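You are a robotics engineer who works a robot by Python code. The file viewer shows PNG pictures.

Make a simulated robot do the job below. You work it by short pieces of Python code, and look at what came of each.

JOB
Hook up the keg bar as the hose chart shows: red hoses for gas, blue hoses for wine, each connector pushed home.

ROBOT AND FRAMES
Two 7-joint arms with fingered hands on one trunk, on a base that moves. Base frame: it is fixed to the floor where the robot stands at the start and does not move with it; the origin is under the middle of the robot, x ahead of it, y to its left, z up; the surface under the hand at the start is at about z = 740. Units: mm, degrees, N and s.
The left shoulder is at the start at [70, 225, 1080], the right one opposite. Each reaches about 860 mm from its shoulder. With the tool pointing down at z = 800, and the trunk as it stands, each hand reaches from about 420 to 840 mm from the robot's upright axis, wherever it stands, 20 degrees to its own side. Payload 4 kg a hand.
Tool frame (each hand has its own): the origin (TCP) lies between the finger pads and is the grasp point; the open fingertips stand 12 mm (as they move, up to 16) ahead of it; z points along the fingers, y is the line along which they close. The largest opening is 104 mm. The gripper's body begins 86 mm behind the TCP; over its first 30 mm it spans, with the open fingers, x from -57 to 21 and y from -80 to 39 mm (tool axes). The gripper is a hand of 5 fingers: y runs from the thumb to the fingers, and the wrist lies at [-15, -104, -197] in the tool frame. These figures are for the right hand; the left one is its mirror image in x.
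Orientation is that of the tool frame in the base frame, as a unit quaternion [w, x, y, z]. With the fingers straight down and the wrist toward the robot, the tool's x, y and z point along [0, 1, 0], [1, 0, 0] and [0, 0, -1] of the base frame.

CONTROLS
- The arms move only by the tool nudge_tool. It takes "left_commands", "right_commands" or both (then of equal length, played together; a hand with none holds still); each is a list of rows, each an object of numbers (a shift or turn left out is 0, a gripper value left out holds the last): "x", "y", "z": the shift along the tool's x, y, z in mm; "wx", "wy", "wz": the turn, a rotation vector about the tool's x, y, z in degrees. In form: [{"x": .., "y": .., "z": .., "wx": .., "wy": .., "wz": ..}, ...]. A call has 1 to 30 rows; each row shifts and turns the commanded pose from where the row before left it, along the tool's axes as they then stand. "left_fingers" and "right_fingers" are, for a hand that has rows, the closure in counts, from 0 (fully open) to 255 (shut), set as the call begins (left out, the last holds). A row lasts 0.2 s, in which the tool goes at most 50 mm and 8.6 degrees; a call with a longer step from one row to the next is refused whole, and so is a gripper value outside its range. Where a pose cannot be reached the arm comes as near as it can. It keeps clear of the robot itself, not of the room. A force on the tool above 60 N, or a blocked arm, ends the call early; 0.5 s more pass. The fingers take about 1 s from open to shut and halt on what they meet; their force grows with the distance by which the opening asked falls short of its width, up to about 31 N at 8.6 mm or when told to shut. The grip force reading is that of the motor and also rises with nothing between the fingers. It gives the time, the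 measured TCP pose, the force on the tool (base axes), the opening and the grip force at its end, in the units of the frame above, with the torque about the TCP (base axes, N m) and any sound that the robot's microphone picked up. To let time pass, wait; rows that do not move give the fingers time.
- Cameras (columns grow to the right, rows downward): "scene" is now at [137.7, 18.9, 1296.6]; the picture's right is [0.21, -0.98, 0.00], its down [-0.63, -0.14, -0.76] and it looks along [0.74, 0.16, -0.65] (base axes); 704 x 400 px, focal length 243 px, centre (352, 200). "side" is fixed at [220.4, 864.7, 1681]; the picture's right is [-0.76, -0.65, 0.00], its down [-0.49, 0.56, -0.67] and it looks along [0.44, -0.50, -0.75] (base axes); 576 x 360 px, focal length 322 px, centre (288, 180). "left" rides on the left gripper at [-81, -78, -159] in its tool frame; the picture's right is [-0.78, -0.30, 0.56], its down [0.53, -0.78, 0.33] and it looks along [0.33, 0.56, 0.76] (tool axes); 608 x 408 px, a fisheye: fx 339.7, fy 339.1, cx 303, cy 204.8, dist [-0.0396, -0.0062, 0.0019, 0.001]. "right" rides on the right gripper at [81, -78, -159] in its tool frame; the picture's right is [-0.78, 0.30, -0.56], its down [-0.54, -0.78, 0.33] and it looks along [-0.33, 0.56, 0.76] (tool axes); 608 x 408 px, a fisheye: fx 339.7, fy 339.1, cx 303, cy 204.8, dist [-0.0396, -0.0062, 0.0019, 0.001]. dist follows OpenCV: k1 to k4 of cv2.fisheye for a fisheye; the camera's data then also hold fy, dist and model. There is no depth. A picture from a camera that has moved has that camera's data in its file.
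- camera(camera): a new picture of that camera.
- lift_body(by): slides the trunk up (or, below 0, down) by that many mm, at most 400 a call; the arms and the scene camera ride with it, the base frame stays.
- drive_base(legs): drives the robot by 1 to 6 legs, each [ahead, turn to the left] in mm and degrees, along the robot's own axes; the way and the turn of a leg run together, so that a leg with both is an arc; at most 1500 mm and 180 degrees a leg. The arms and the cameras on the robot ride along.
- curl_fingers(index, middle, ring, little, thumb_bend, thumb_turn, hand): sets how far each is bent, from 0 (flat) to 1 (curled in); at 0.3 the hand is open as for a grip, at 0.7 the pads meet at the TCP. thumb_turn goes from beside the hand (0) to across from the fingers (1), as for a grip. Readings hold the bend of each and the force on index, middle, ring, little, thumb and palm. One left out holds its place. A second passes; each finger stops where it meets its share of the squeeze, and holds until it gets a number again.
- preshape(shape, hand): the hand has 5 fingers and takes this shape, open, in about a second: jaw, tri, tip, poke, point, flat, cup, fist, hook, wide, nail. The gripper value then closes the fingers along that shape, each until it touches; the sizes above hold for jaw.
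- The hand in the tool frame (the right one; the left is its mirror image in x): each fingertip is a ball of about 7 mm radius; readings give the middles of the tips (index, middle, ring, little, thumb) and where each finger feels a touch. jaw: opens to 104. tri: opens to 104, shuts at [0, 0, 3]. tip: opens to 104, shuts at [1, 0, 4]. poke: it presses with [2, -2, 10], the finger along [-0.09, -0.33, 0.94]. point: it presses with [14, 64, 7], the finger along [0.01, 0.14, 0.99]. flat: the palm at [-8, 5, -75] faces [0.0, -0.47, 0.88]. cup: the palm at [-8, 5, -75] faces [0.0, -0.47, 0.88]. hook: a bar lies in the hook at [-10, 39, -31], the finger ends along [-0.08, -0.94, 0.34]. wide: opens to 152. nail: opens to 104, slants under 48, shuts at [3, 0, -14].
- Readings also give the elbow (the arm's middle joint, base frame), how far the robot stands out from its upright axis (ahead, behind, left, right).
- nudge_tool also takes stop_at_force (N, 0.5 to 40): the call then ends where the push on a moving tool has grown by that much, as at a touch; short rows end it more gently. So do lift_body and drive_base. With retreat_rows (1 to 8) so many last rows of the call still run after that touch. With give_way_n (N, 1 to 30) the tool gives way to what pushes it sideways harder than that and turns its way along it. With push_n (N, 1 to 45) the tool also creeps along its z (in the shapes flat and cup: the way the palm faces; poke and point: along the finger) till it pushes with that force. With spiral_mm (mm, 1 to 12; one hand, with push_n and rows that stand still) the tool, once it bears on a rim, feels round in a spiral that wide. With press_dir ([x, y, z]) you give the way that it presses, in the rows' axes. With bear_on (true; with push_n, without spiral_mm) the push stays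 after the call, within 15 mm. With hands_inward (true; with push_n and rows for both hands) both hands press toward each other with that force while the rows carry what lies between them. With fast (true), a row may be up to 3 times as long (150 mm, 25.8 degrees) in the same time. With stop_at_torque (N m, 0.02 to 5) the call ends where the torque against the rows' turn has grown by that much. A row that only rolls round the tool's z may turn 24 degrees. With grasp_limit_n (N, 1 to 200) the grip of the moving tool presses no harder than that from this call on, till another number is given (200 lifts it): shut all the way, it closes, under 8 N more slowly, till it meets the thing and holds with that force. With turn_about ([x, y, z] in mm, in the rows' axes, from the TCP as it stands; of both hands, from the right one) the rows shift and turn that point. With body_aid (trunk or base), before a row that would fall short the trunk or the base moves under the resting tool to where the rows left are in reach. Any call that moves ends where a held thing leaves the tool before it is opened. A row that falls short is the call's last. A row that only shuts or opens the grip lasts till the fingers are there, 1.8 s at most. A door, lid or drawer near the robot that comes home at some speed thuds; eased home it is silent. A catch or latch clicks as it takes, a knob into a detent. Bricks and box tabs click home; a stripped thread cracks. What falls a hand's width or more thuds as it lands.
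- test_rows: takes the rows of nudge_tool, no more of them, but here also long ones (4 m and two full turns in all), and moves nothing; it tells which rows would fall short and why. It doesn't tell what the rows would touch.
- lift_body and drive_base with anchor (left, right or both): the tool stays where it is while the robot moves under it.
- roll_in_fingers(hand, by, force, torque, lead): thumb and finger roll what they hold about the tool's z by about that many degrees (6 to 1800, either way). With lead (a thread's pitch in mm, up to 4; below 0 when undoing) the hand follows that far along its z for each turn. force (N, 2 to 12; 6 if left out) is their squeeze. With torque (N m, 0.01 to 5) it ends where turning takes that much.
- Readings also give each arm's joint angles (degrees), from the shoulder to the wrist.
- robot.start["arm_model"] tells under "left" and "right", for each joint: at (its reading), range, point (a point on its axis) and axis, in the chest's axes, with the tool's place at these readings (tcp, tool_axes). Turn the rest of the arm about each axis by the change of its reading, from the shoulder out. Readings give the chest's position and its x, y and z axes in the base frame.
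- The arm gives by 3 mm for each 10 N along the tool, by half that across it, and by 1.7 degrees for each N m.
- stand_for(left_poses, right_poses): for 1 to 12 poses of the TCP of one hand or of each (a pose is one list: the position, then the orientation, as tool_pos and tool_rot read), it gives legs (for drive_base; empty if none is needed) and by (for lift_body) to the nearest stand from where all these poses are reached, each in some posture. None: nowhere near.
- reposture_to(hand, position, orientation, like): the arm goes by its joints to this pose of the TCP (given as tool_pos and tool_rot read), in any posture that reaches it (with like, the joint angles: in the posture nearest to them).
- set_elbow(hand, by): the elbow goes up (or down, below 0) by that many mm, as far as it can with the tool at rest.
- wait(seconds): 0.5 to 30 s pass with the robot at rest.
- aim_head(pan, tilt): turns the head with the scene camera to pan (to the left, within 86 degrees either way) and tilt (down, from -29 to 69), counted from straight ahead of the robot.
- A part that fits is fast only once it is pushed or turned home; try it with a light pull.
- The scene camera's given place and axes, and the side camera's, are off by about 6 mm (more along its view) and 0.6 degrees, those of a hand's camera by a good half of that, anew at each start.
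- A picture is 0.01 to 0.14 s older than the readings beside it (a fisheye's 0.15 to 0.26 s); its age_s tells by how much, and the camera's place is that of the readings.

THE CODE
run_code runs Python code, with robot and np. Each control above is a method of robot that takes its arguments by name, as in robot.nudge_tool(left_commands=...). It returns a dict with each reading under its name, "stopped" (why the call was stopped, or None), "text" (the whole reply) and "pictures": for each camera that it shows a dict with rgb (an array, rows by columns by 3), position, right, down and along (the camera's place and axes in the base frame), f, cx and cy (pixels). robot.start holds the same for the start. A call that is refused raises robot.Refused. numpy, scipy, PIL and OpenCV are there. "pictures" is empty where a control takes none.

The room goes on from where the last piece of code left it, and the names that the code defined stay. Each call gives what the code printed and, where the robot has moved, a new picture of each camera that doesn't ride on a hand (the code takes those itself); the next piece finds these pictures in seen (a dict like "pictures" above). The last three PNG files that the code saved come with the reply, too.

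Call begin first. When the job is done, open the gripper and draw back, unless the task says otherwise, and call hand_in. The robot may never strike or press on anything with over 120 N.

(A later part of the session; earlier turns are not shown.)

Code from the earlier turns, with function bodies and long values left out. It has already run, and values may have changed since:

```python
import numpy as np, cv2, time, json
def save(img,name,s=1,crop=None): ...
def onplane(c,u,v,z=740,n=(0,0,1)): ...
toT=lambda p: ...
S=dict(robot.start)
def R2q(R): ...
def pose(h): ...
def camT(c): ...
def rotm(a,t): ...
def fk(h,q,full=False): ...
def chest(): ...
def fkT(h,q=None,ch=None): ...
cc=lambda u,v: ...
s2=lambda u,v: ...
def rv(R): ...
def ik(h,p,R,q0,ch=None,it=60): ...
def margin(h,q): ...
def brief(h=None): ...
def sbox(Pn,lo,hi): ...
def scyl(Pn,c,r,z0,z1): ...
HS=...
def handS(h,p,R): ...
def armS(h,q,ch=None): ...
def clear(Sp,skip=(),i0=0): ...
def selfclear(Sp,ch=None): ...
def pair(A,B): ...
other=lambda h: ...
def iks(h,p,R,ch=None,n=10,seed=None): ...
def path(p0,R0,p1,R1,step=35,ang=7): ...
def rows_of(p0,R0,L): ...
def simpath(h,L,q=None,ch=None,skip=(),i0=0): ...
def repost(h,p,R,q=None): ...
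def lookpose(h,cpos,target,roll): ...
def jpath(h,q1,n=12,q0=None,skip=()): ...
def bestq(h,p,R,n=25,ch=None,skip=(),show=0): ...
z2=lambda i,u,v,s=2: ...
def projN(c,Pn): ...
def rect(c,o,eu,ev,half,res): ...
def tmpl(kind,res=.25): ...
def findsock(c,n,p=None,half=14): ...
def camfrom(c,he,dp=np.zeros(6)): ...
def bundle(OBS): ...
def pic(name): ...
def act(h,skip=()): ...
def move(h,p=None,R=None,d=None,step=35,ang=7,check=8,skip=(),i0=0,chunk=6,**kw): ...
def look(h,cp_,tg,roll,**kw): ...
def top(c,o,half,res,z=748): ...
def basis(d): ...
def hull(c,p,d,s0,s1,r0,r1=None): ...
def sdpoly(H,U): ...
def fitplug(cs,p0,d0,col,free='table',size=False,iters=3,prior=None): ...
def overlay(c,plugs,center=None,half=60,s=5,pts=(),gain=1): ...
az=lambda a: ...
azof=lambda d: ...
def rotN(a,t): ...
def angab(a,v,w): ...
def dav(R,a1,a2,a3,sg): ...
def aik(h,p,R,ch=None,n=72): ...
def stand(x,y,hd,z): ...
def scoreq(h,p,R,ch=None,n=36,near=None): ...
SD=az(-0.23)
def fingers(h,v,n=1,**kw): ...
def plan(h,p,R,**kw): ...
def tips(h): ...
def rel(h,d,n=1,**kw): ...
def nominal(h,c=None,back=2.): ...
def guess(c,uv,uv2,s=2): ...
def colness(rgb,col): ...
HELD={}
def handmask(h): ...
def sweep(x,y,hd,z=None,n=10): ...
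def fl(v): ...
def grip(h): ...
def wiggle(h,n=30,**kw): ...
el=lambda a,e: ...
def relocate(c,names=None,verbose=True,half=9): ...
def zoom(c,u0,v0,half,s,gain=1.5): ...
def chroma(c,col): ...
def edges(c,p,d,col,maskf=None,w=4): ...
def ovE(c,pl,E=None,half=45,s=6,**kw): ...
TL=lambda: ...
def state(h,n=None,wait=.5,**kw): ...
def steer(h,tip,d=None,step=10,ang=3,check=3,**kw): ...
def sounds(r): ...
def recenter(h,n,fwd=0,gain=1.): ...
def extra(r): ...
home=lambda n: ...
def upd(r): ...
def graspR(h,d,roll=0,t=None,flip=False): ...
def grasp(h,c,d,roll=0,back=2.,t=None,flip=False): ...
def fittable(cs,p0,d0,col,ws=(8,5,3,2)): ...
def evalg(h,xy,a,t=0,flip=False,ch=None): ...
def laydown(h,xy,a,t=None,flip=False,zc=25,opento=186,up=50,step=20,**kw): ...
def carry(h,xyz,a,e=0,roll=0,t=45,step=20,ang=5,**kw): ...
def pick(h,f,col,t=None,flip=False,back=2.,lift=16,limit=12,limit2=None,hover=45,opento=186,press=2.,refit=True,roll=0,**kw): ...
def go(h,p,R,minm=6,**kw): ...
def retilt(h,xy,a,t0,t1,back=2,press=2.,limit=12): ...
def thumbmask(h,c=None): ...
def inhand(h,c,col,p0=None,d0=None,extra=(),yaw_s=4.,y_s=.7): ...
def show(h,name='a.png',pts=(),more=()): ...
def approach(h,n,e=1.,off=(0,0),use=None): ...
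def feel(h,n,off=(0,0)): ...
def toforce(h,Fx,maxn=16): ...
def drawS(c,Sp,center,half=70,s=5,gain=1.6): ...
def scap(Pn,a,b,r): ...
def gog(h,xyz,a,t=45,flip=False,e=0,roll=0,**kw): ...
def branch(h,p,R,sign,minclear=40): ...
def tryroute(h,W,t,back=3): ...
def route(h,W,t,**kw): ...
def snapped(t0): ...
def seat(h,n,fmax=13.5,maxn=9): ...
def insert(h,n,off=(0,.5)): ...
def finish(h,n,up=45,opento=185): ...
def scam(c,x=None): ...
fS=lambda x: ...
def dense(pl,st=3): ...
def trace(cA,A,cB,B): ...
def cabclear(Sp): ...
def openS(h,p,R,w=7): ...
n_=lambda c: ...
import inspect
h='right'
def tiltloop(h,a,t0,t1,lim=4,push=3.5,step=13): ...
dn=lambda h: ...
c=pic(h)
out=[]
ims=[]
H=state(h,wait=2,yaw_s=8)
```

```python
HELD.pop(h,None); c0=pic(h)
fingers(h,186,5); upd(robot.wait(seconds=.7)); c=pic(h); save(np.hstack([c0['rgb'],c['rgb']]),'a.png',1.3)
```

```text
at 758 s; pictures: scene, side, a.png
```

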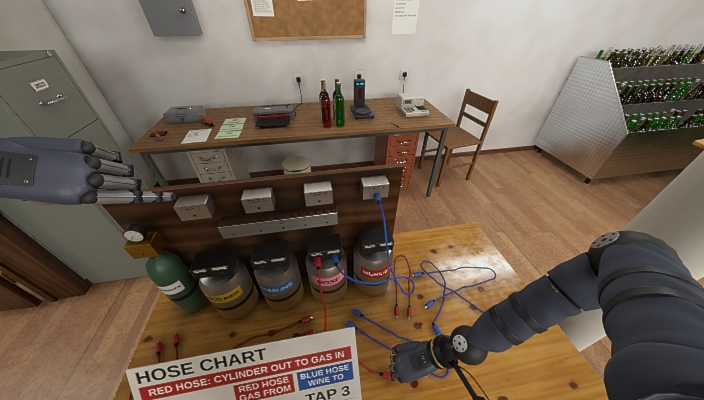

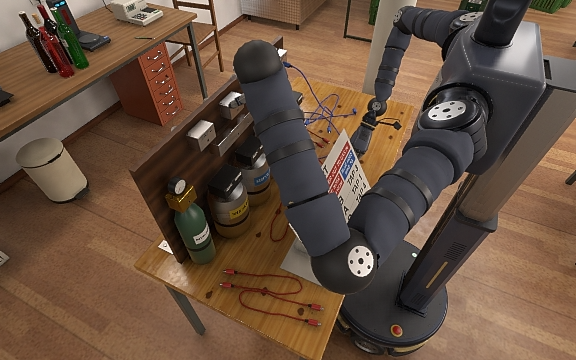

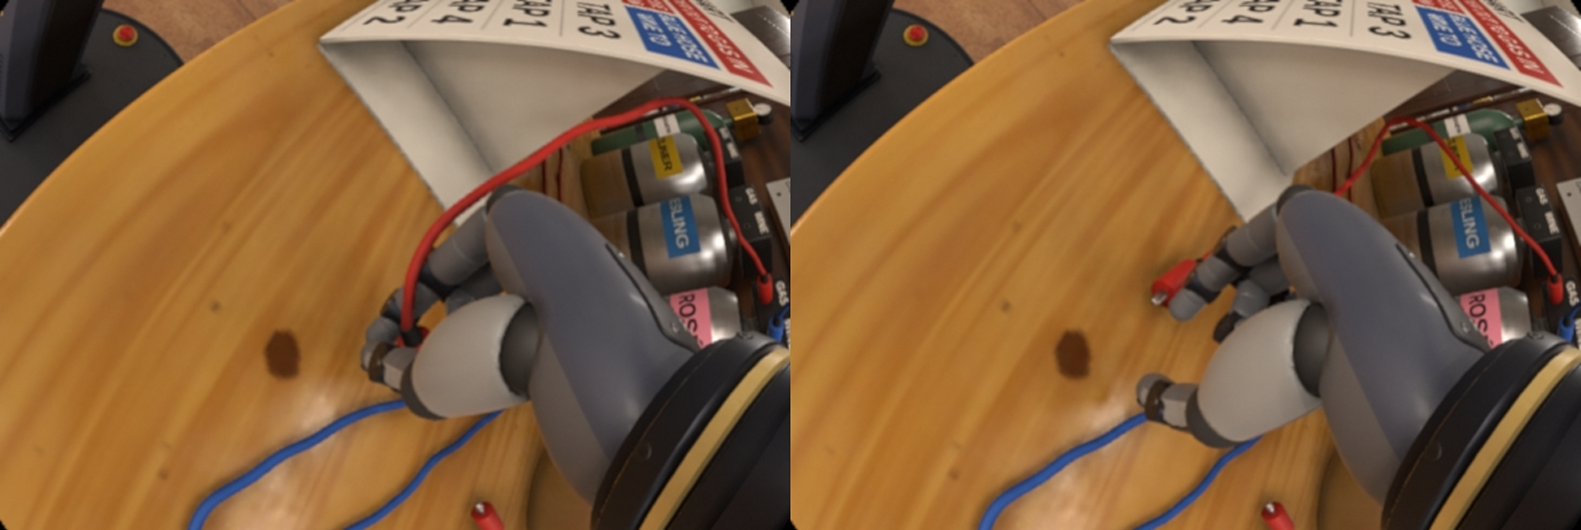

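```python
rel(h,(0,-15,5),2); rel(h,(0,-5,40),2); upd(robot.wait(seconds=.6)); c=pic(h); save(c,'a.png',2)
for a in (-120,-105,-90):
  print('az',a)
  for X in (580,610,640,670,700):
    print(X,[max([t for t in range(-30,56,5) if clear(handS(h,*grasp(h,(X,Y,748),az(a),t=t)),('table',))[0]>12] or [-99]) for Y in (-150,-175,-200,-225,-250,-275)])
```

```text
az -120
580 [-10, -5, 0, 5, 35, 40]
610 [-20, -10, -5, 25, 30, 40]
640 [-25, -15, 15, 20, 30, 40]
670 [55, 55, 55, 55, 55, 55]
700 [55, 55, 55, 55, 55, 55]
az -105
580 [5, 5, 10, 15, 20, 50]
610 [-10, -5, 0, 10, 40, 45]
640 [-15, -10, 0, 25, 35, 45]
670 [-15, -10, 20, 25, 35, 45]
700 [5, 10, 20, 25, 35, 55]
az -90
580 [25, 30, 30, 30, 35, 55]
610 [5, 5, 10, 20, 30, 55]
640 [-10, 0, 5, 15, 30, 55]
670 [-10, -5, 5, 35, 40, 50]
700 [-10, 20, 25, 35, 40, 55]
at 760 s; pictures: scene, side, a.png
```

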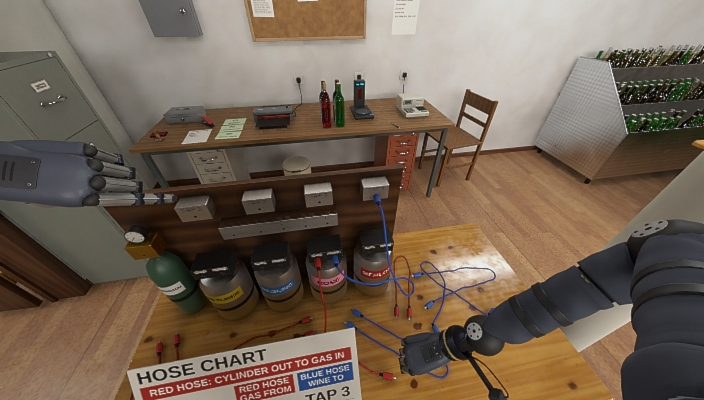

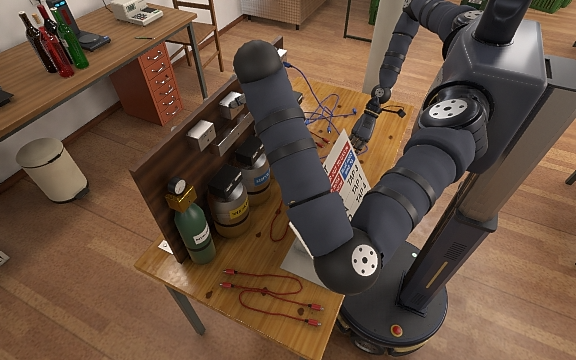

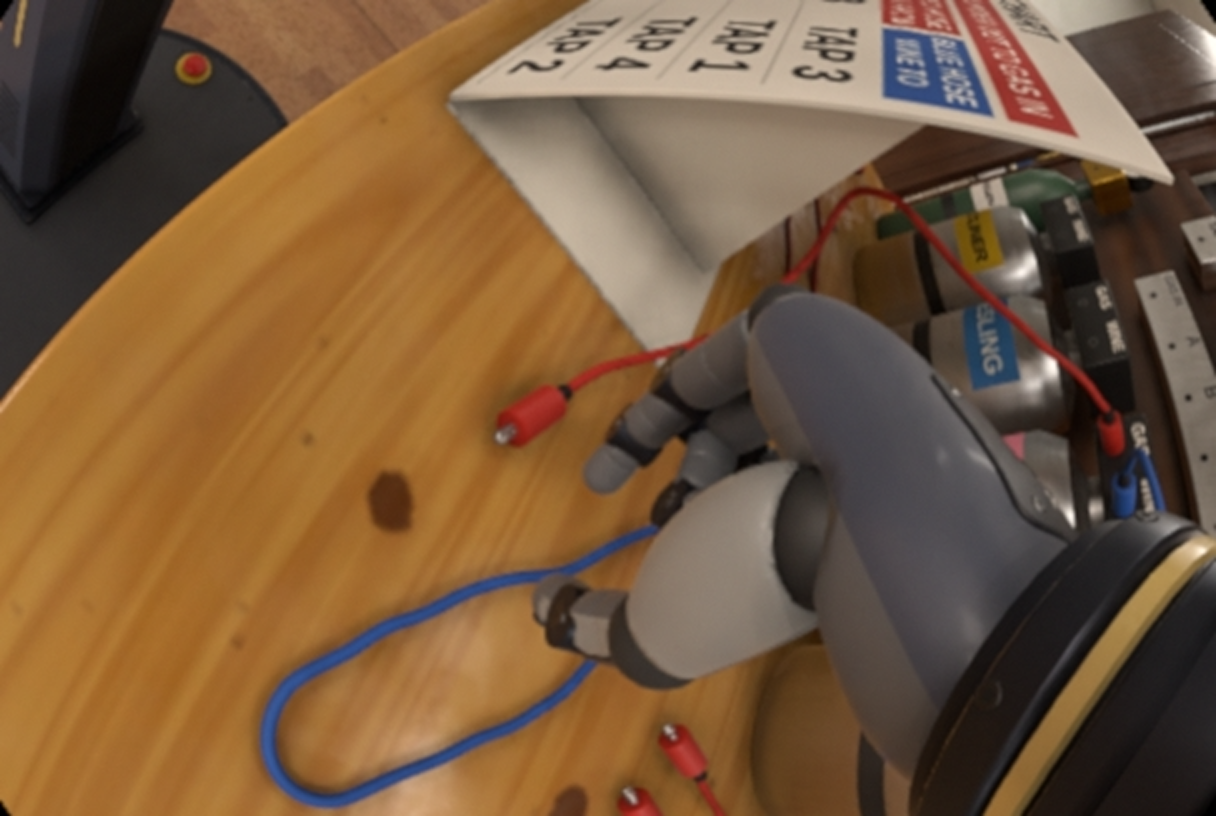

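```python
f=guess(c,(532,416),(565,393)); f=fitplug([c],*f,'r'); f=fittable([c],f[0],f[1],'r',(4,2.5,2)); print(f[0],azof(f[1]),f[2])
save(overlay(c,[f],half=50),'a.png')
for t in (-20,-10,-5,0,5,10,15): print(t,evalg(h,f[0],azof(f[1]),t),evalg(h,f[0],azof(f[1])+15,t))
print([onplane(c,u/2,v/2,742).round() for u,v in [(655,530),(560,572),(440,605),(290,690),(270,740),(330,800),(480,740),(590,665)]])
print(HS.round())
```

```text
[ 594.8 -142.5  747.9] -112.22773493048692 0.30168226135321097
-20 (28, (39.0, 'chart'), [29, 46, -106, 114, -25, -72, 139]) (30, (57.5, 'chart'), [-22, 38, -38, 114, -17, -39, 79])
-10 (24, (15.6, 'chart'), [45, 37, -123, 114, -10, -84, 142]) (29, (35.6, 'chart'), [19, 48, -89, 115, -21, -65, 109])
-5 (25, (7.7, 'chart'), [38, 38, -112, 114, -8, -87, 131]) (29, (27.6, 'chart'), [35, 44, -108, 115, -15, -75, 116])
0 (24, (-0.3, 'chart'), [30, 37, -101, 113, -9, -90, 119]) (27, (22.3, 'chart'), [37, 40, -110, 115, -11, -81, 114])
5 (21, (-8.7, 'chart'), [22, 35, -90, 111, -11, -94, 108]) (27, (17.0, 'chart'), [39, 37, -112, 114, -8, -86, 113])
10 (18, (-17.4, 'chart'), [14, 31, -79, 109, -16, -97, 97]) (24, (11.1, 'chart'), [31, 36, -102, 112, -10, -91, 102])
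15 (16, (-26.4, 'chart'), [56, 18, -129, 107, 22, -99, 135]) (21, (4.8, 'chart'), [22, 33, -92, 110, -14, -94, 91])
[array([ 688., -133.,  742.]), array([ 646., -184.,  742.]), array([ 603., -227.,  742.]), array([ 569., -282.,  742.]), array([ 571., -301.,  742.]), array([ 600., -309.,  742.]), array([ 645., -262.,  742.]), array([ 682., -209.,  742.])]
[[   0.   15.    4.    8.]
 [   0.  -15.    3.    8.]
 [   2.   28.  -15.   10.]
 [   6.   34.  -35.   12.]
 [   8.   25.  -65.   16.]
 [ -10.   28.  -35.   11.]
 [ -28.   26.  -40.   11.]
 [ -46.   20.  -48.   11.]
 [ -44.    5.  -75.   15.]
 [ -20.    5.  -75.   22.]
 [   0.  -30.  -20.   11.]
 [   3.  -40.  -50.   14.]
 [   3.  -40.  -85.   20.]
 [ -35.  -25. -105.   24.]
 [  -5.  -25. -105.   26.]
 [ -15.  -55. -135.   42.]
 [ -15.  -80. -165.   45.]
 [ -15. -104. -197.   48.]
 [  81.  -78. -159.   22.]
 [  50.  -78. -160.   22.]]
at 760 s; pictures: a.png
```

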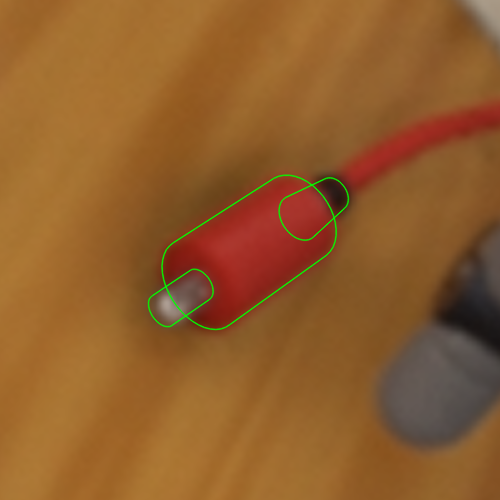

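```python
def pick2(h,f,col,t,da=0,back=2.,press=2.5,limit=12,lift=10,hover=45,roll=0,flip=False,refit=True,**kw):
    G=lambda g:grasp(h,g[0],az(azof(g[1])+da),roll=roll,t=t,back=back,flip=flip)
    p,R=G(f)
    if abs(S[h+'_finger_gap']-27)>4: fingers(h,186,5)
    r=move(h,p+[0,0,hover],R,**kw)
    if r['stopped']: raise Exception('stopped')
    upd(robot.wait(seconds=.5)); c1=pic(h); g=f
    if refit:
        g=fitplug([c1],f[0],f[1],col,iters=2); g=fittable([c1],g[0],g[1],col,(4,2.5,2)); print('seen',g[0],round(azof(g[1]),1),round(g[2],2),len(g[3][0]),'shift',g[0]-f[0])
        if g[2]>.9 or np.linalg.norm(g[0]-f[0])>12 or len(g[3][0])<25: save(overlay(c1,[f,g],half=60),'a.png'); raise Exception('fit doubtful')
    p,R=G(g); tp,Rt=c1['tool']
    upd(robot.nudge_tool(**{h+'_commands':rows_of(tp,Rt,path(tp,Rt,p+[0,0,12],R,12,4))},stop_at_force=4))
    r=rel(h,(0,0,-16),6,stop_at_force=3); print('touch at',pose(h)[0],'want',p,S[h+'_finger forces'])
    if pose(h)[0][2]>p[2]+3.5: c3=pic(h); save(overlay(c3,[g],half=60),'a.png'); raise Exception('stopped high')
    rel(h,(0,0,-press),2); fingers(h,186,2); print('pressed',toT(S[h+'_force']),S[h+'_finger forces']); c3=pic(h)
    fingers(h,255,8,grasp_limit_n=limit)
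    print('closed',pose(h)[0],toT(S[h+'_force']),S[h+'_finger_gap'],S[h+'_finger forces'],tips(h)[[0,4],2])
    HELD[h]=dict(col=col,c=R.T@(g[0]-p),d=R.T@g[1],flip=flip)
    if lift: rel(h,(0,0,lift),max(1,int(lift/8)))
    upd(robot.wait(seconds=.5)); c5=pic(h); grip(h); tp,R5=c5['tool']; pl=(tp+R5@HELD[h]['c'],R5@HELD[h]['d'])
    if not flip: pl=inhand(h,c5,col,*pl,yaw_s=8)
    save(np.hstack([overlay(c1,[g],half=50,s=4),overlay(c3,[g],half=50,s=4,gain=1.5),overlay(c5,[pl],half=50,s=4,gain=1.5)]),'pick_%s.png'%h)
p,R=grasp(h,f[0],az(azof(f[1])+13),t=3)
q=None; pr=pose(h)
for pp,RR in [grasp(h,(600,-200,800),az(-45),t=0),(p+[0,-25,35],R),(p+[0,0,35],R),(p,R)]:
    s=simpath(h,path(*pr,pp,RR),q=q,skip=('table',)); q=s['q']; pr=(pp,RR); print(s)
```

```text
{'ok': True, 'clear': (101.8, 'chart', 4), 'self': 53, 'pair': 572, 'margin': 1, 'q': array([  69.4,   59.9, -137. ,  121.5,  -19.9,  -31.5,   87.8])}
{'ok': True, 'clear': (34.0, 'chart', 18), 'self': 23, 'pair': 481, 'margin': 12, 'q': array([  46. ,   42.3, -117.1,  122. ,   -6. ,  -87.2,  117. ])}
{'ok': True, 'clear': (33.6, 'chart', 18), 'self': 23, 'pair': 467, 'margin': 23, 'q': array([  45.1,   37.8, -115.8,  120.7,   -4.4,  -90.2,  116.8])}
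{'ok': True, 'clear': (16.1, 'chart', 18), 'self': 23, 'pair': 493, 'margin': 29, 'q': array([  42.7,   35.8, -116.6,  113.9,   -6.3,  -86.1,  118.8])}
at 760 s; pictures: none, as the robot has not moved
```

```python
move(h,*grasp(h,(600,-200,800),az(-45),t=0)); move(h,p+[0,-25,35],R); brief(h)
pick2(h,f,'r',3,da=13,hover=35)
```

```text
right p [ 595.5 -165.8  787.1] F [ 0.7 -0.5  0.3] gap 27.6 ff [0.0, 0.0, 0.0, 0.0, 0.0, 0.1] q [36, 45, -105, 121, -10, -86, 109] el [ 500. -444. 1098.]
seen [ 597.9 -136.5  747.9] -112.1 0.35 47 shift [3.1 6.  0. ]
touch at [ 598.  -135.6  752.5] want [ 598.2 -134.3  751.4] [0.8, 0.0, 0.1, 0.1, 0.0, 0.0]
pressed [-0.4  1.1  5. ] [3.2, 0.0, 0.1, 0.0, 1.8, 0.0]
closed [ 599.9 -137.   753. ] [ 2.  -1.1  6.2] 9.3 [16.7, 0.0, 0.0, 0.0, 11.1, 0.0] [748.7 749.6]
right t 773.6 gap 9.1 [11.6, 0.1, 0.1, 0.1, 11.5, 0.1] tips [[1.3, 12.0, 4.3], [-7.9, -2.7, -58.1], [0.6, -13.3, 3.3]] touch [[1.0, 8.0, 3.4], None, None, None, [0.2, -7.7, 3.7]]
inhand n 31 rms 0.28 t 21.3 yaw 6.4 ahead 7.6 deep 1.8 az -92.5 el -18.2 gap 9.1
at 774 s; pictures: scene, side, pick_right.png
```

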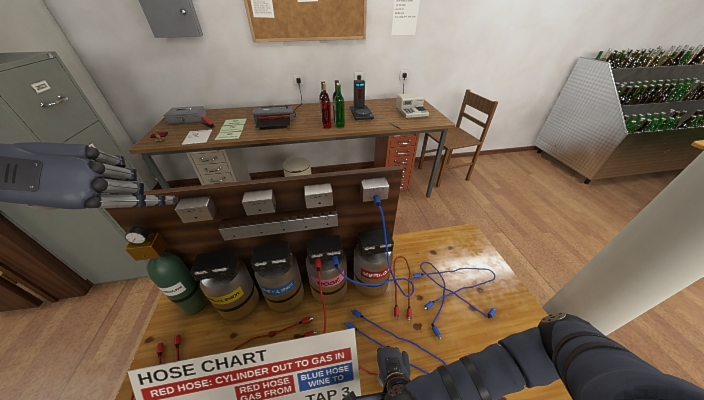

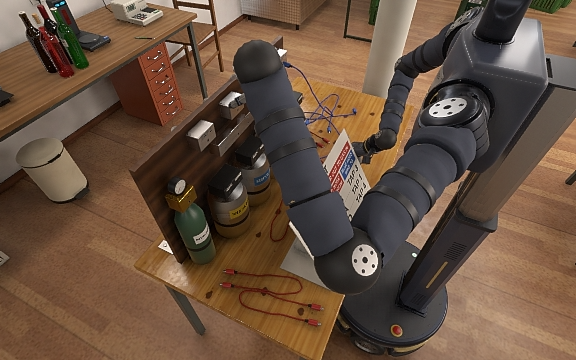

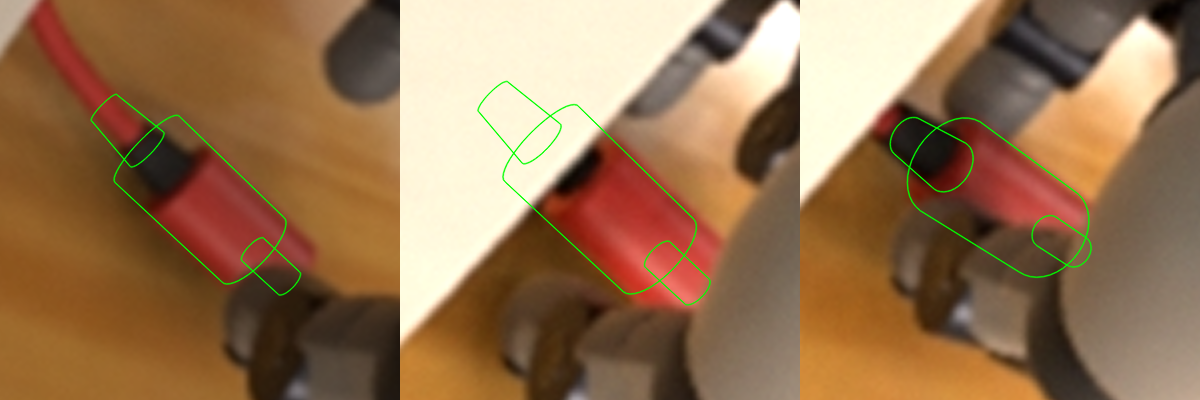

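```python
R=pose(h)[1]; p=np.array([572,-192,757.])
move(h,p,R,step=15,skip=('table',),check=5); grip(h)
r=rel(h,(0,0,-9),4,stop_at_force=2.5); print(pose(h)[0]); rel(h,(0,0,.5)); fingers(h,186,4); upd(robot.wait(seconds=.6)); HELD.pop(h,None)
c0=pic(h); rel(h,(0,0,35),3); upd(robot.wait(seconds=.5)); c=pic(h); save(c,'a.png',2); brief(h)
```

```text
right t 775.1 gap 8.2 [12.1, 0.0, 0.0, 0.1, 11.9, 0.1] tips [[1.3, 12.0, 4.3], [-7.9, -2.7, -58.1], [0.8, -13.5, 2.8]] touch [[1.7, 7.7, 3.6], None, None, None, [1.5, -7.8, 4.5]]
[ 571.8 -191.1  752.9]
right p [ 572.1 -192.   789.8] F [-1.2  0.   0.6] gap 30.7 ff [0.1, 0.0, 0.1, 0.0, 0.0, 0.0] q [32, 50, -106, 124, -14, -84, 110] el [ 479. -465. 1107.]
at 781 s; pictures: scene, side, a.png
```

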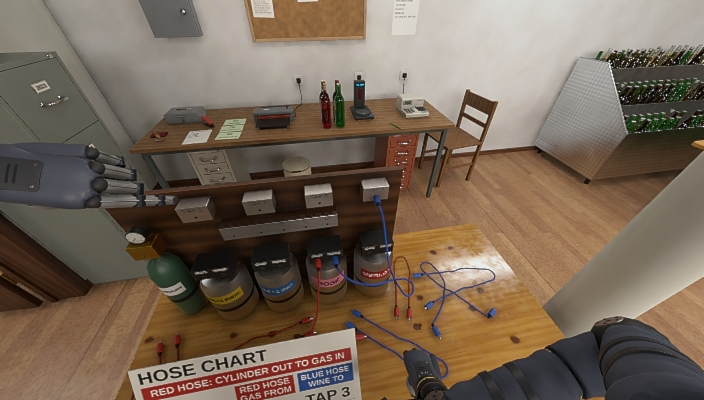

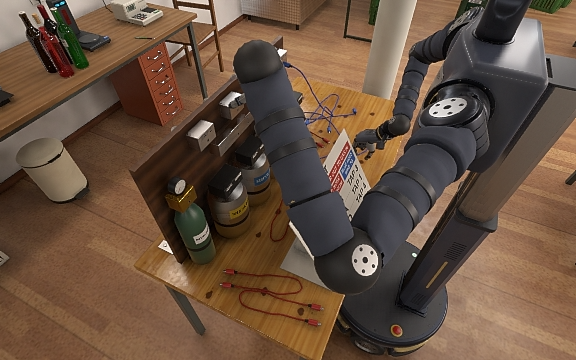

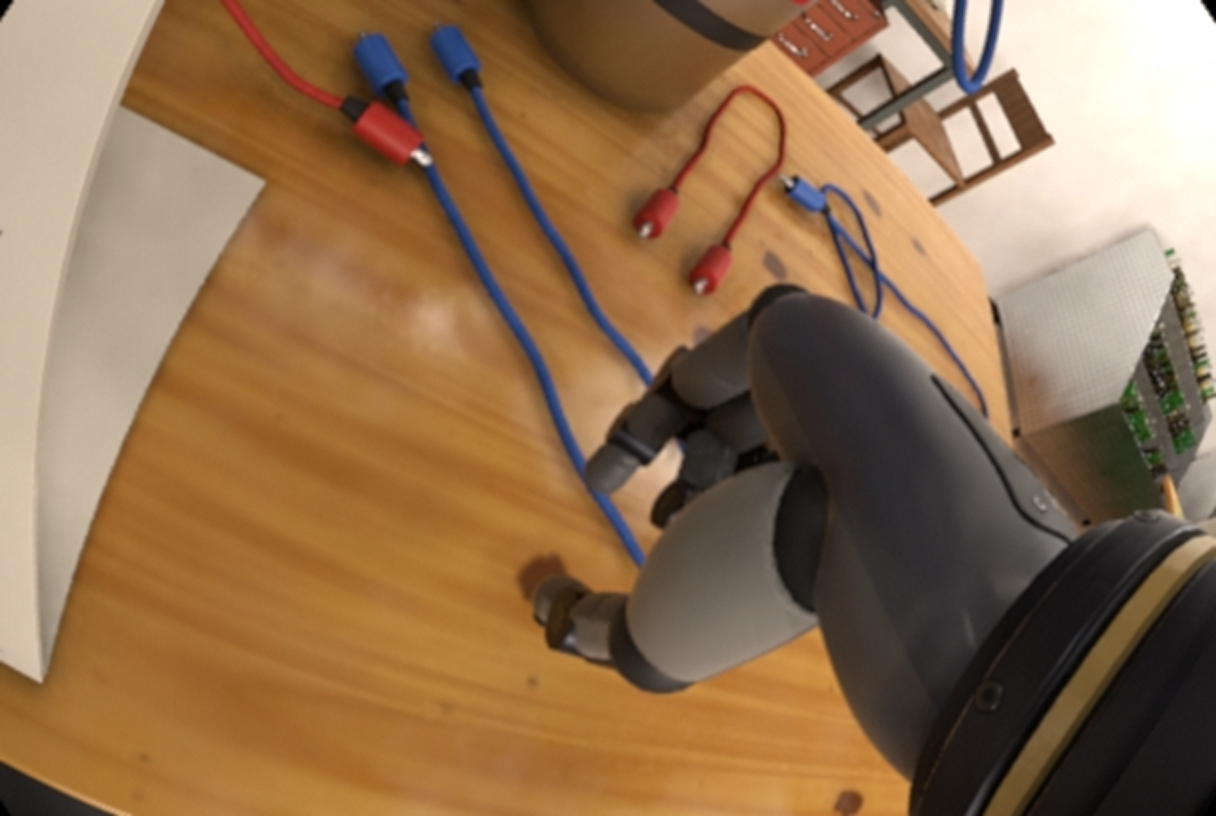

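```python
c0=c
move(h,*grasp(h,(640,-260,880),az(-40),t=10)); brief(h)
upd(robot.wait(seconds=.5)); c=pic(h); cs=scam(pic('scene')) if False else pic('scene'); save(c,'a.png',2); save(cs,'b.png',4,crop=(250,220,450,400))
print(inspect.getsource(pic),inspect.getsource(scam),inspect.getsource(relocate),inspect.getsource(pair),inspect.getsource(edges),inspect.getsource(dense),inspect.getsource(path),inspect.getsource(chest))
```

```text
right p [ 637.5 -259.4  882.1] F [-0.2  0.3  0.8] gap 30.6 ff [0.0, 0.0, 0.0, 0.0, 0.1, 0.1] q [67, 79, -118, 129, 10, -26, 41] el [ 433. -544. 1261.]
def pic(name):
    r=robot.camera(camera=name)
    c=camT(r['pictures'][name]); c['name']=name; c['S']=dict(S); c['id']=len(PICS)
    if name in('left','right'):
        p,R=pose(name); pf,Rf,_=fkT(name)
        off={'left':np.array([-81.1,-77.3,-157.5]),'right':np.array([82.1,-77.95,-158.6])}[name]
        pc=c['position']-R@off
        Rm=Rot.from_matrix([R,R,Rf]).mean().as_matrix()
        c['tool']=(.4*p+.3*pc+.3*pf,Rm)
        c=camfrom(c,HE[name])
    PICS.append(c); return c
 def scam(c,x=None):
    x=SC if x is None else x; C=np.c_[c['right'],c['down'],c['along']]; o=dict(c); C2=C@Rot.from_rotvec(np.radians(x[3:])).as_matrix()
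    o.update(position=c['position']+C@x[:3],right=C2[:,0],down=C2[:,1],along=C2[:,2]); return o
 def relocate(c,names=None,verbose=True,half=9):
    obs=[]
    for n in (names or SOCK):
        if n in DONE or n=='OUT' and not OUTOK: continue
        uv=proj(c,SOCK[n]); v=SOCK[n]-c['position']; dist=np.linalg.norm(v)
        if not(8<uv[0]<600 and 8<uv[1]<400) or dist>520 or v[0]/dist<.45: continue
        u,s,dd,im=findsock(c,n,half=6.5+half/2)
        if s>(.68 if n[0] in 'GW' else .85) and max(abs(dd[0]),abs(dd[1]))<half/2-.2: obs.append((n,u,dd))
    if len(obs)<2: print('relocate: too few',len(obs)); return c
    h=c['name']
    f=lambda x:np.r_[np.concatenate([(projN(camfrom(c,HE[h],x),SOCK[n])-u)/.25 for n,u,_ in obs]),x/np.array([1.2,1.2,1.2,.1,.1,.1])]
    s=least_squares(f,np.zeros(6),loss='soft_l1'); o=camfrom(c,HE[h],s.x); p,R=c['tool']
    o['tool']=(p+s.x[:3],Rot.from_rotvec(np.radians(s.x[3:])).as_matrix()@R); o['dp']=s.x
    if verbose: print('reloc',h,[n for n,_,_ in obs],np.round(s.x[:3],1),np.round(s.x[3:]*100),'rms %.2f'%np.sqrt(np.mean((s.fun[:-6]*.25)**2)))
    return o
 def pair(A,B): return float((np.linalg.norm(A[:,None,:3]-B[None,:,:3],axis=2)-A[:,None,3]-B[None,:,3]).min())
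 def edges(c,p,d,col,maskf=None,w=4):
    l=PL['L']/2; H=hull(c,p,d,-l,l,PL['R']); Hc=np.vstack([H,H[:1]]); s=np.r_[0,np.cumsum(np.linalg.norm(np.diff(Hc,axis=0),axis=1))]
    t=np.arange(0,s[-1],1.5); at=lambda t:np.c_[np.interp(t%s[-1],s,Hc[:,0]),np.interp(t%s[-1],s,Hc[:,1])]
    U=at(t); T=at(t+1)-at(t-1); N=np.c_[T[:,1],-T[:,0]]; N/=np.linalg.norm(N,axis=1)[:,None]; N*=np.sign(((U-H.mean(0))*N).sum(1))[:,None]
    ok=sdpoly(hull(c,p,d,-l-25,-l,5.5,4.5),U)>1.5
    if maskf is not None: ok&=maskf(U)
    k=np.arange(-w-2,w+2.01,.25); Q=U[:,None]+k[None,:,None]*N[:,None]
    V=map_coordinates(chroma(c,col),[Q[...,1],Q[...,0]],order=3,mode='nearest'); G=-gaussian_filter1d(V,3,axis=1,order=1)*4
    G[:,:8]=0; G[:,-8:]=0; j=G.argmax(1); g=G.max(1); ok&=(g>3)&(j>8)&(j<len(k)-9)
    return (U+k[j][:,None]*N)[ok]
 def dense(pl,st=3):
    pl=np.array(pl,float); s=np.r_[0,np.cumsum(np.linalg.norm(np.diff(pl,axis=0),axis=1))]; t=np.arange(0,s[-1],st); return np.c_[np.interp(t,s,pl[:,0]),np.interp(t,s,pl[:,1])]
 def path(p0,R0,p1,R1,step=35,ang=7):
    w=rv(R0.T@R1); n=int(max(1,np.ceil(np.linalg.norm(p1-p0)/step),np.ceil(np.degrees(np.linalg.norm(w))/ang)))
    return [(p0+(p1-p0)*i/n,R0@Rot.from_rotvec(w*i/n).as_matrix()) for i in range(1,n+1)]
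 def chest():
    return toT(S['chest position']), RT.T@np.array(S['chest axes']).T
at 787 s; pictures: scene, side, a.png, b.png
```

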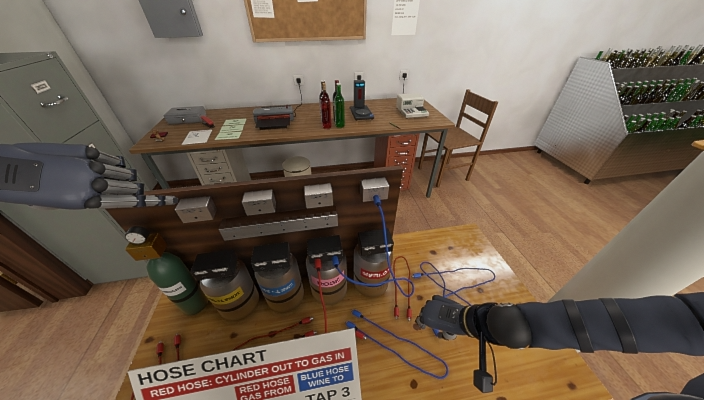

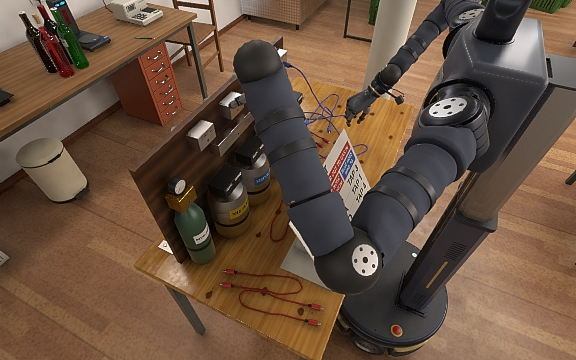

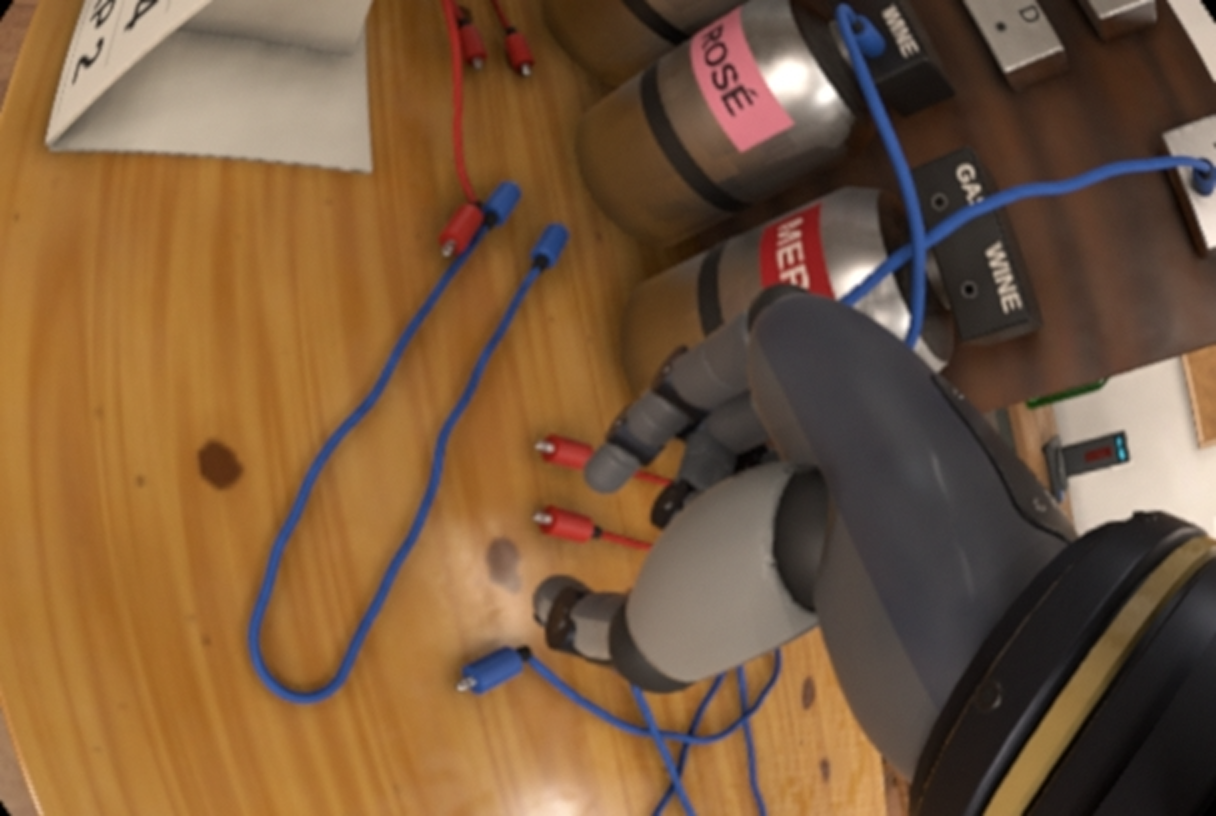

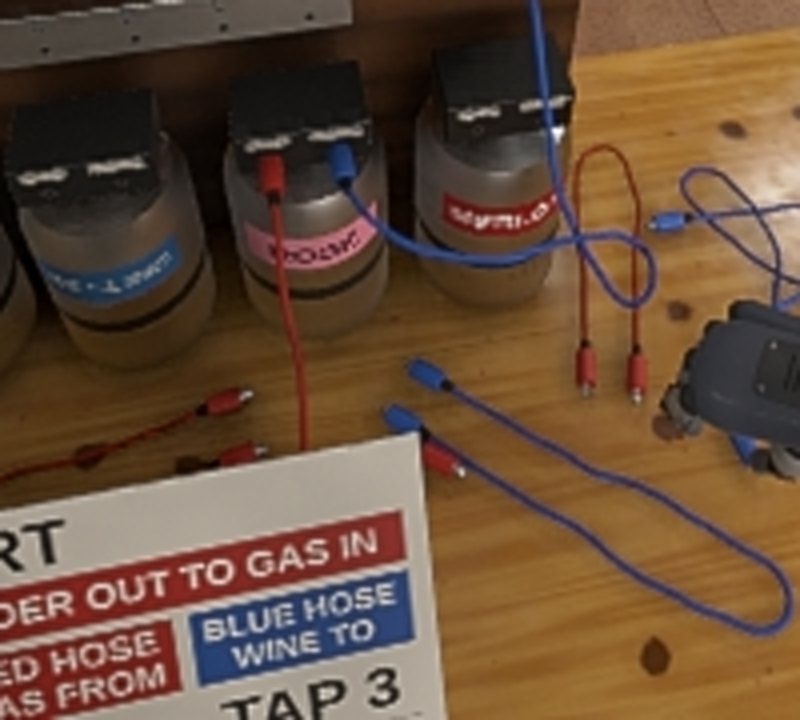

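```python
def graspU(h,c,d,u,t=50,back=2.,deep=0.):
    t=np.radians(t); d=np.array(d,float)/np.linalg.norm(d); u=np.array(u,float); u=u-d*(u@d); u/=np.linalg.norm(u); sg=1 if h=='left' else -1
    z=np.sin(t)*d-np.cos(t)*u; x=sg*(np.cos(t)*d+np.sin(t)*u); R=np.c_[x,np.cross(z,x),z]
    return np.array(c,float)-back*d-deep*u-3.3*z,R
ring=np.array([700,-70,1210.]); pg=ring+[-40,-20,-100]
PS=[('Lcatch','left',grasp('left',(790,5,930),el(0,15),t=35)),('Lhold','left',grasp('left',ring,az(30),t=35)),('Lhold2','left',grasp('left',ring,az(60),t=20)),
    ('Rgrasp','right',graspU('right',pg,(0,0,-1),(0,-1,0))),('Rgrasp2','right',graspU('right',pg,(0,0,-1),az(-60))),('Rgrasp3','right',graspU('right',pg,(0,0,-1),az(-120))),('Rins','right',grasp('right',home('D')[0],SD,t=48))]
print([(n,clear(handS(hh,*P))) for n,hh,P in PS])
for st in [(290,0,0,1300),(220,0,0,1300),(160,0,0,1300),(160,0,0,1400),(220,-50,0,1400),(160,-50,0,1330)]:
    print(st,[(n,round(scoreq(hh,*P,ch=stand(*st))[0])) for n,hh,P in PS])
for i in (1,2):
    print([round(pair(handS('left',*PS[i][2]),handS('right',*PS[j][2]))) for j in (3,4,5)])
print(S['trunk travel left (down, up)'],chest())
```

```text
[('Lcatch', (-23.6, 'chart', 19)), ('Lhold', (191.3, 'plugs', 0)), ('Lhold2', (184.2, 'plugs', 2)), ('Rgrasp', (103.8, 'chart', 1)), ('Rgrasp2', (106.4, 'chart', 1)), ('Rgrasp3', (102.1, 'chart', 1)), ('Rins', (5.5, 'mani', 0))]
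(290, 0, 0, 1300) [('Lcatch', 23), ('Lhold', 20), ('Lhold2', 27), ('Rgrasp', -99), ('Rgrasp2', 10), ('Rgrasp3', -99), ('Rins', 38)]
(220, 0, 0, 1300) [('Lcatch', 25), ('Lhold', 29), ('Lhold2', 29), ('Rgrasp', 6), ('Rgrasp2', 24), ('Rgrasp3', -99), ('Rins', 45)]
(160, 0, 0, 1300) [('Lcatch', 26), ('Lhold', 36), ('Lhold2', 29), ('Rgrasp', 18), ('Rgrasp2', 37), ('Rgrasp3', 9), ('Rins', 45)]
(160, 0, 0, 1400) [('Lcatch', 29), ('Lhold', 36), ('Lhold2', 29), ('Rgrasp', 24), ('Rgrasp2', 43), ('Rgrasp3', 15), ('Rins', 44)]
(220, -50, 0, 1400) [('Lcatch', 28), ('Lhold', 20), ('Lhold2', 29), ('Rgrasp', 14), ('Rgrasp2', 29), ('Rgrasp3', 8), ('Rins', 45)]
(160, -50, 0, 1330) [('Lcatch', 26), ('Lhold', 32), ('Lhold2', 37), ('Rgrasp', 20), ('Rgrasp2', 38), ('Rgrasp3', 13), ('Rins', 41)]
[28, 24, -1]
[7, 25, 22]
[-795.0, 145.0] (array([ 290.8,    0.4, 1300.8]), array([[ 1., -0.,  0.],
       [ 0.,  1., -0.],
       [-0.,  0.,  1.]]))
at 787 s; pictures: none, as the robot has not moved
```

```python
print(sweep(170,0,0,1380))
upd(robot.lift_body(by=80)); upd(robot.drive_base(legs=[[-120,0]])); print(chest()); brief()
hl='left'
for t in (10,20,30): 
    P=grasp('left',(790,5,930),az(0),t=t); print(t,clear(handS('left',*P)),scoreq('left',*P),cabclear(handS('left',*P)))
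P=grasp('left',(775,20,1060),az(0),t=20); plan('left',*P)
```

```text
(130.7, 'table', 0, 'right')
(array([ 174.1,   -0.3, 1377.6]), array([[ 1., -0.,  0.],
       [ 0.,  1., -0.],
       [-0.,  0.,  1.]]))
left p [ 646.8  259.9 1369.8] F [ 1.  -0.1  0.3] gap 104.0 ff [0.1, 0.0, 0.1, 0.0, 0.1, 0.0] q [61, 74, -27, 115, 117, -72, -78] el [ 337.  538. 1342.]
right p [ 520.7 -259.1  961.1] F [ 0.1  0.4 -0.4] gap 30.6 ff [0.0, 0.0, 0.1, 0.0, 0.0, 0.0] q [70, 80, -121, 130, 10, -26, 42] el [ 314. -545. 1342.]
10 (8.6, 'heads', 7) (36.93693401825959, array([ 65.6,  13.9, -91.5,  52.5, 107.4, -42.1, -71. ])) {'b3': (36, 3)}
20 (15.2, 'plugs', 6) (41.80795966892421, array([ 60.7,  18.8, -86. ,  63.9,  88. , -34.9, -62.6])) {'b3': (34, 3)}
30 (2.6, 'chart', 18) (45.0, array([ 59.6,  22.2, -89.3,  71.8,  70.9, -25.3, -50.8])) {'b3': (34, 3)}
left plan {'ok': True, 'clear': (89.8, 'heads', 0), 'self': 158, 'pair': 296, 'margin': 27, 'q': array([ 57. ,  24.6, -61.4,  84.3,  71. , -59. , -49.9])} best (45.0, array([ 53. ,  22.2, -54.7,  84.3,  67.1, -63.4, -51.8]))
at 790 s; pictures: scene, side
```

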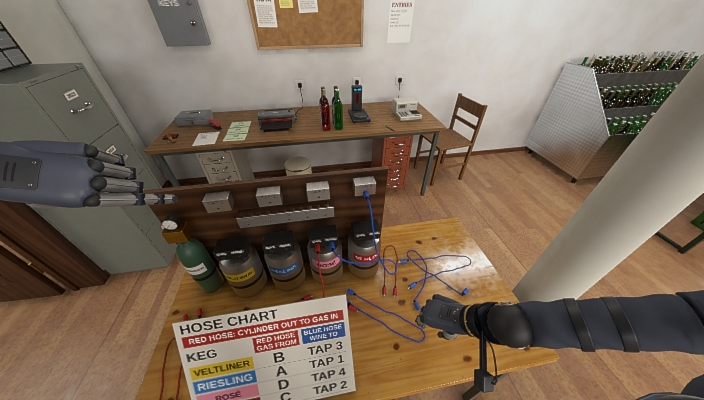

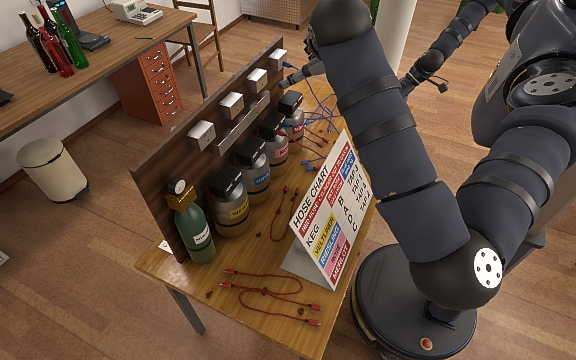

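```python
fingers('left',150,1); move('left',*P); upd(robot.wait(seconds=.5)); cl=relocate(pic('left')); cs=scam(pic('scene')); brief('left'); grip('left')
save(cl,'a.png',2); save(cs,'b.png',6,crop=(270,220,400,340))
```

```text
off [ 4.  -2.9 -0.4] 0.3 []
reloc left ['W2', 'G4', 'W4'] [ 1.7 -0.2  0.4] [ 2. -2. -0.] rms 0.06
left p [ 775.8   17.3 1063. ] F [ 0.1 -0.1  0.2] gap 40.9 ff [0.0, 0.0, 0.1, 0.0, 0.0, 0.0] q [57, 23, -61, 82, 71, -59, -52] el [ 505.  342. 1219.]
left t 796.6 gap 40.9 [0.0, 0.0, 0.1, 0.0, 0.0, 0.0] tips [[0.5, 27.0, 3.9], [9.3, -4.0, -46.6], [0.0, -29.4, 2.8]] touch None
at 797 s; pictures: scene, side, a.png, b.png
```

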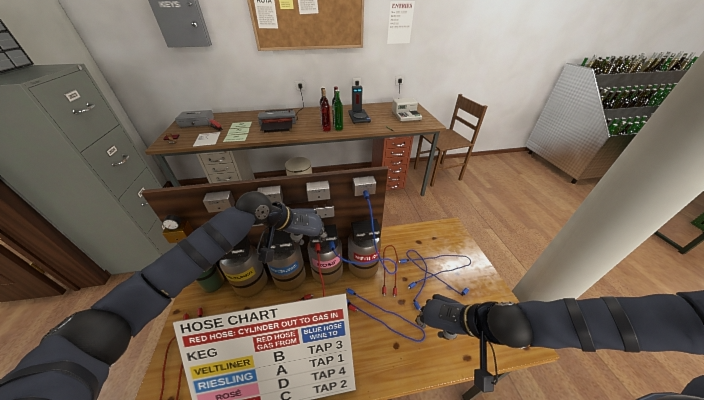

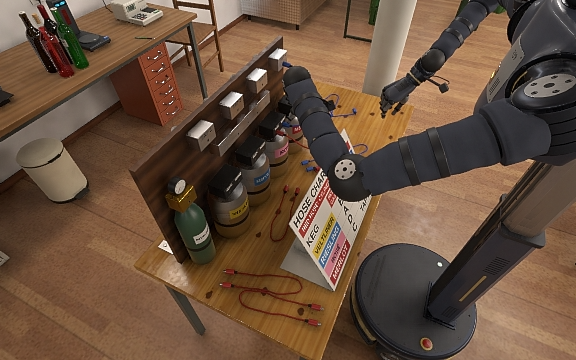

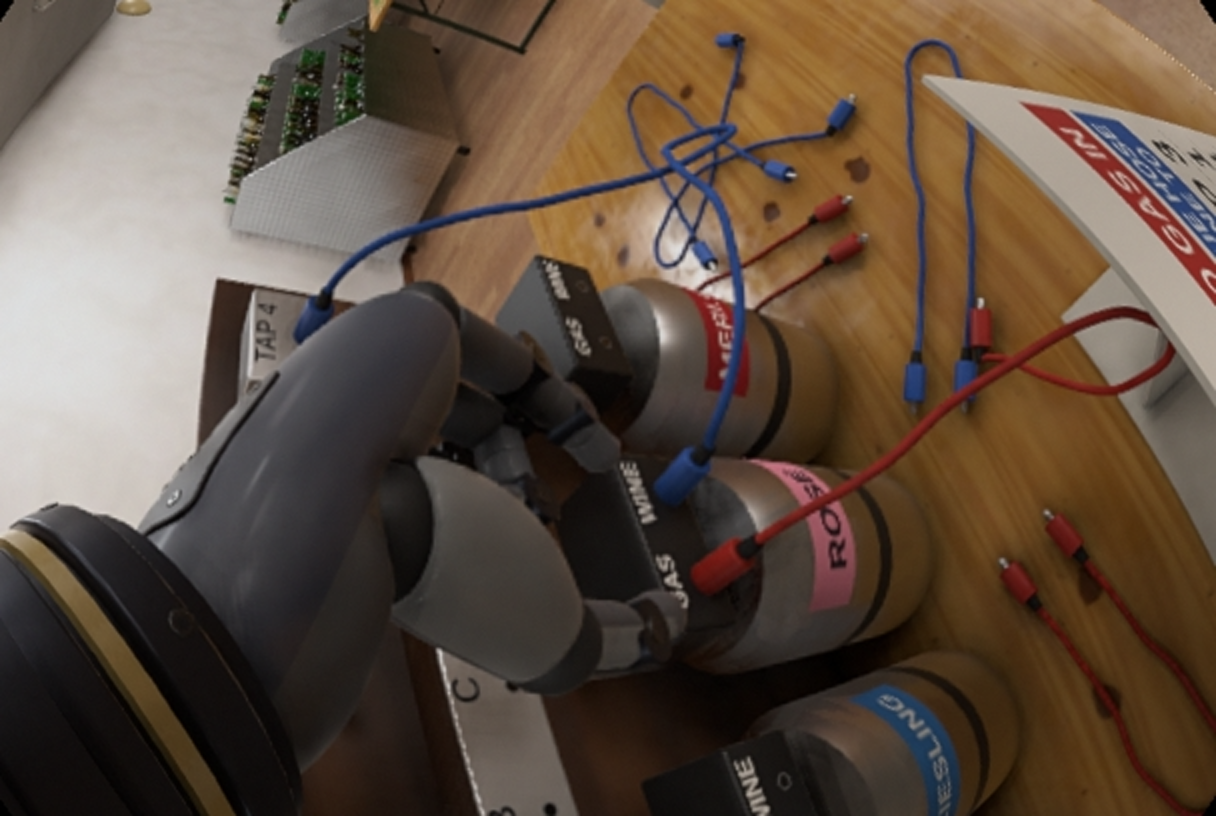

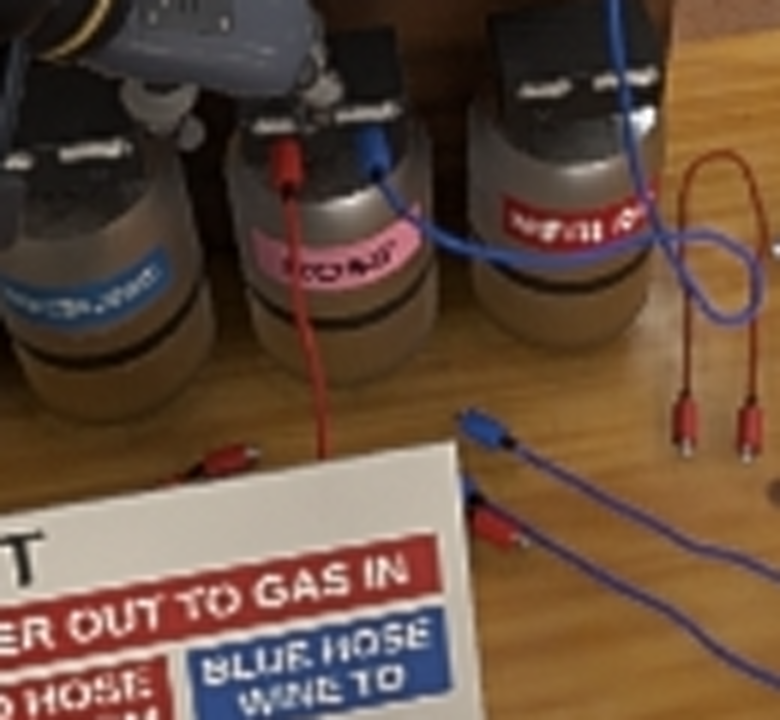

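```python
A=(np.array([(760,540),(850,488),(940,412),(1000,370),(1070,330),(1120,314)])+.5)/2-.5
B=(np.array([(290,198),(295,260),(305,320),(318,370),(322,455)])+.5)/6-.5+[270,220]
for u in A: print(onplane(cl,*u,z=4.,n=(0,1,0)).round(), onplane(cl,*u,z=-5.,n=(0,1,0)).round())
print(trace(cs,B,cl,A).round())
```

```text
[811.   4. 955.] [827.  -5. 933.]
[769.   4. 937.] [781.  -5. 913.]
[717.   4. 937.] [724.  -5. 913.]
[688.   4. 926.] [692.  -5. 901.]
[655.   4. 901.] [656.  -5. 874.]
[630.   4. 864.] [629.  -5. 833.]
[[811.   4. 957.]
 [799.   5. 952.]
 [787.   5. 948.]
 [775.   5. 942.]
 [764.   4. 937.]
 [751.   3. 935.]
 [739.   1. 930.]
 [728.  -0. 925.]
 [715.  -0. 923.]
 [703.   0. 921.]
 [691.   1. 918.]]
at 797 s; pictures: none, as the robot has not moved
```

```python
L='left'
R=graspR(L,az(0),t=20); p=np.array([775,5,942.])+20*R[:,2]
print(simpath(L,path(*pose(L),p,R)))
fingers(L,186,1); move(L,p-60*R[:,2],R,check=5); r=move(L,p,R,step=15,check=5,stop_at_force=3); upd(robot.wait(seconds=.5)); c0=pic(L)
fingers(L,255,6,grasp_limit_n=6); upd(robot.wait(seconds=.5)); c1=pic(L); grip(L); brief(L)
save(np.hstack([c0['rgb'][100:380,150:450],c1['rgb'][100:380,150:450]]),'a.png',2)
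```

```text
{'ok': True, 'clear': (11.9, 'plugs', 6), 'self': 120, 'pair': 275, 'margin': 38, 'q': array([ 48.3,  15.4, -63.4,  62.8,  72. , -46. , -67.1])}
left t 806.4 gap 0.1 [0.0, 0.0, 0.0, 0.0, 0.1, 0.0] tips [[-2.7, 4.5, 3.5], [8.8, -2.5, -58.4], [0.0, -5.1, 3.5]] touch None
left p [782.6   5.9 924. ] F [-0.   0.7  0.1] gap 0.1 ff [0.0, 0.0, 0.0, 0.0, 0.1, 0.0] q [48, 15, -63, 63, 71, -46, -67] el [ 483.  299. 1165.]
at 806 s; pictures: scene, side, a.png
```

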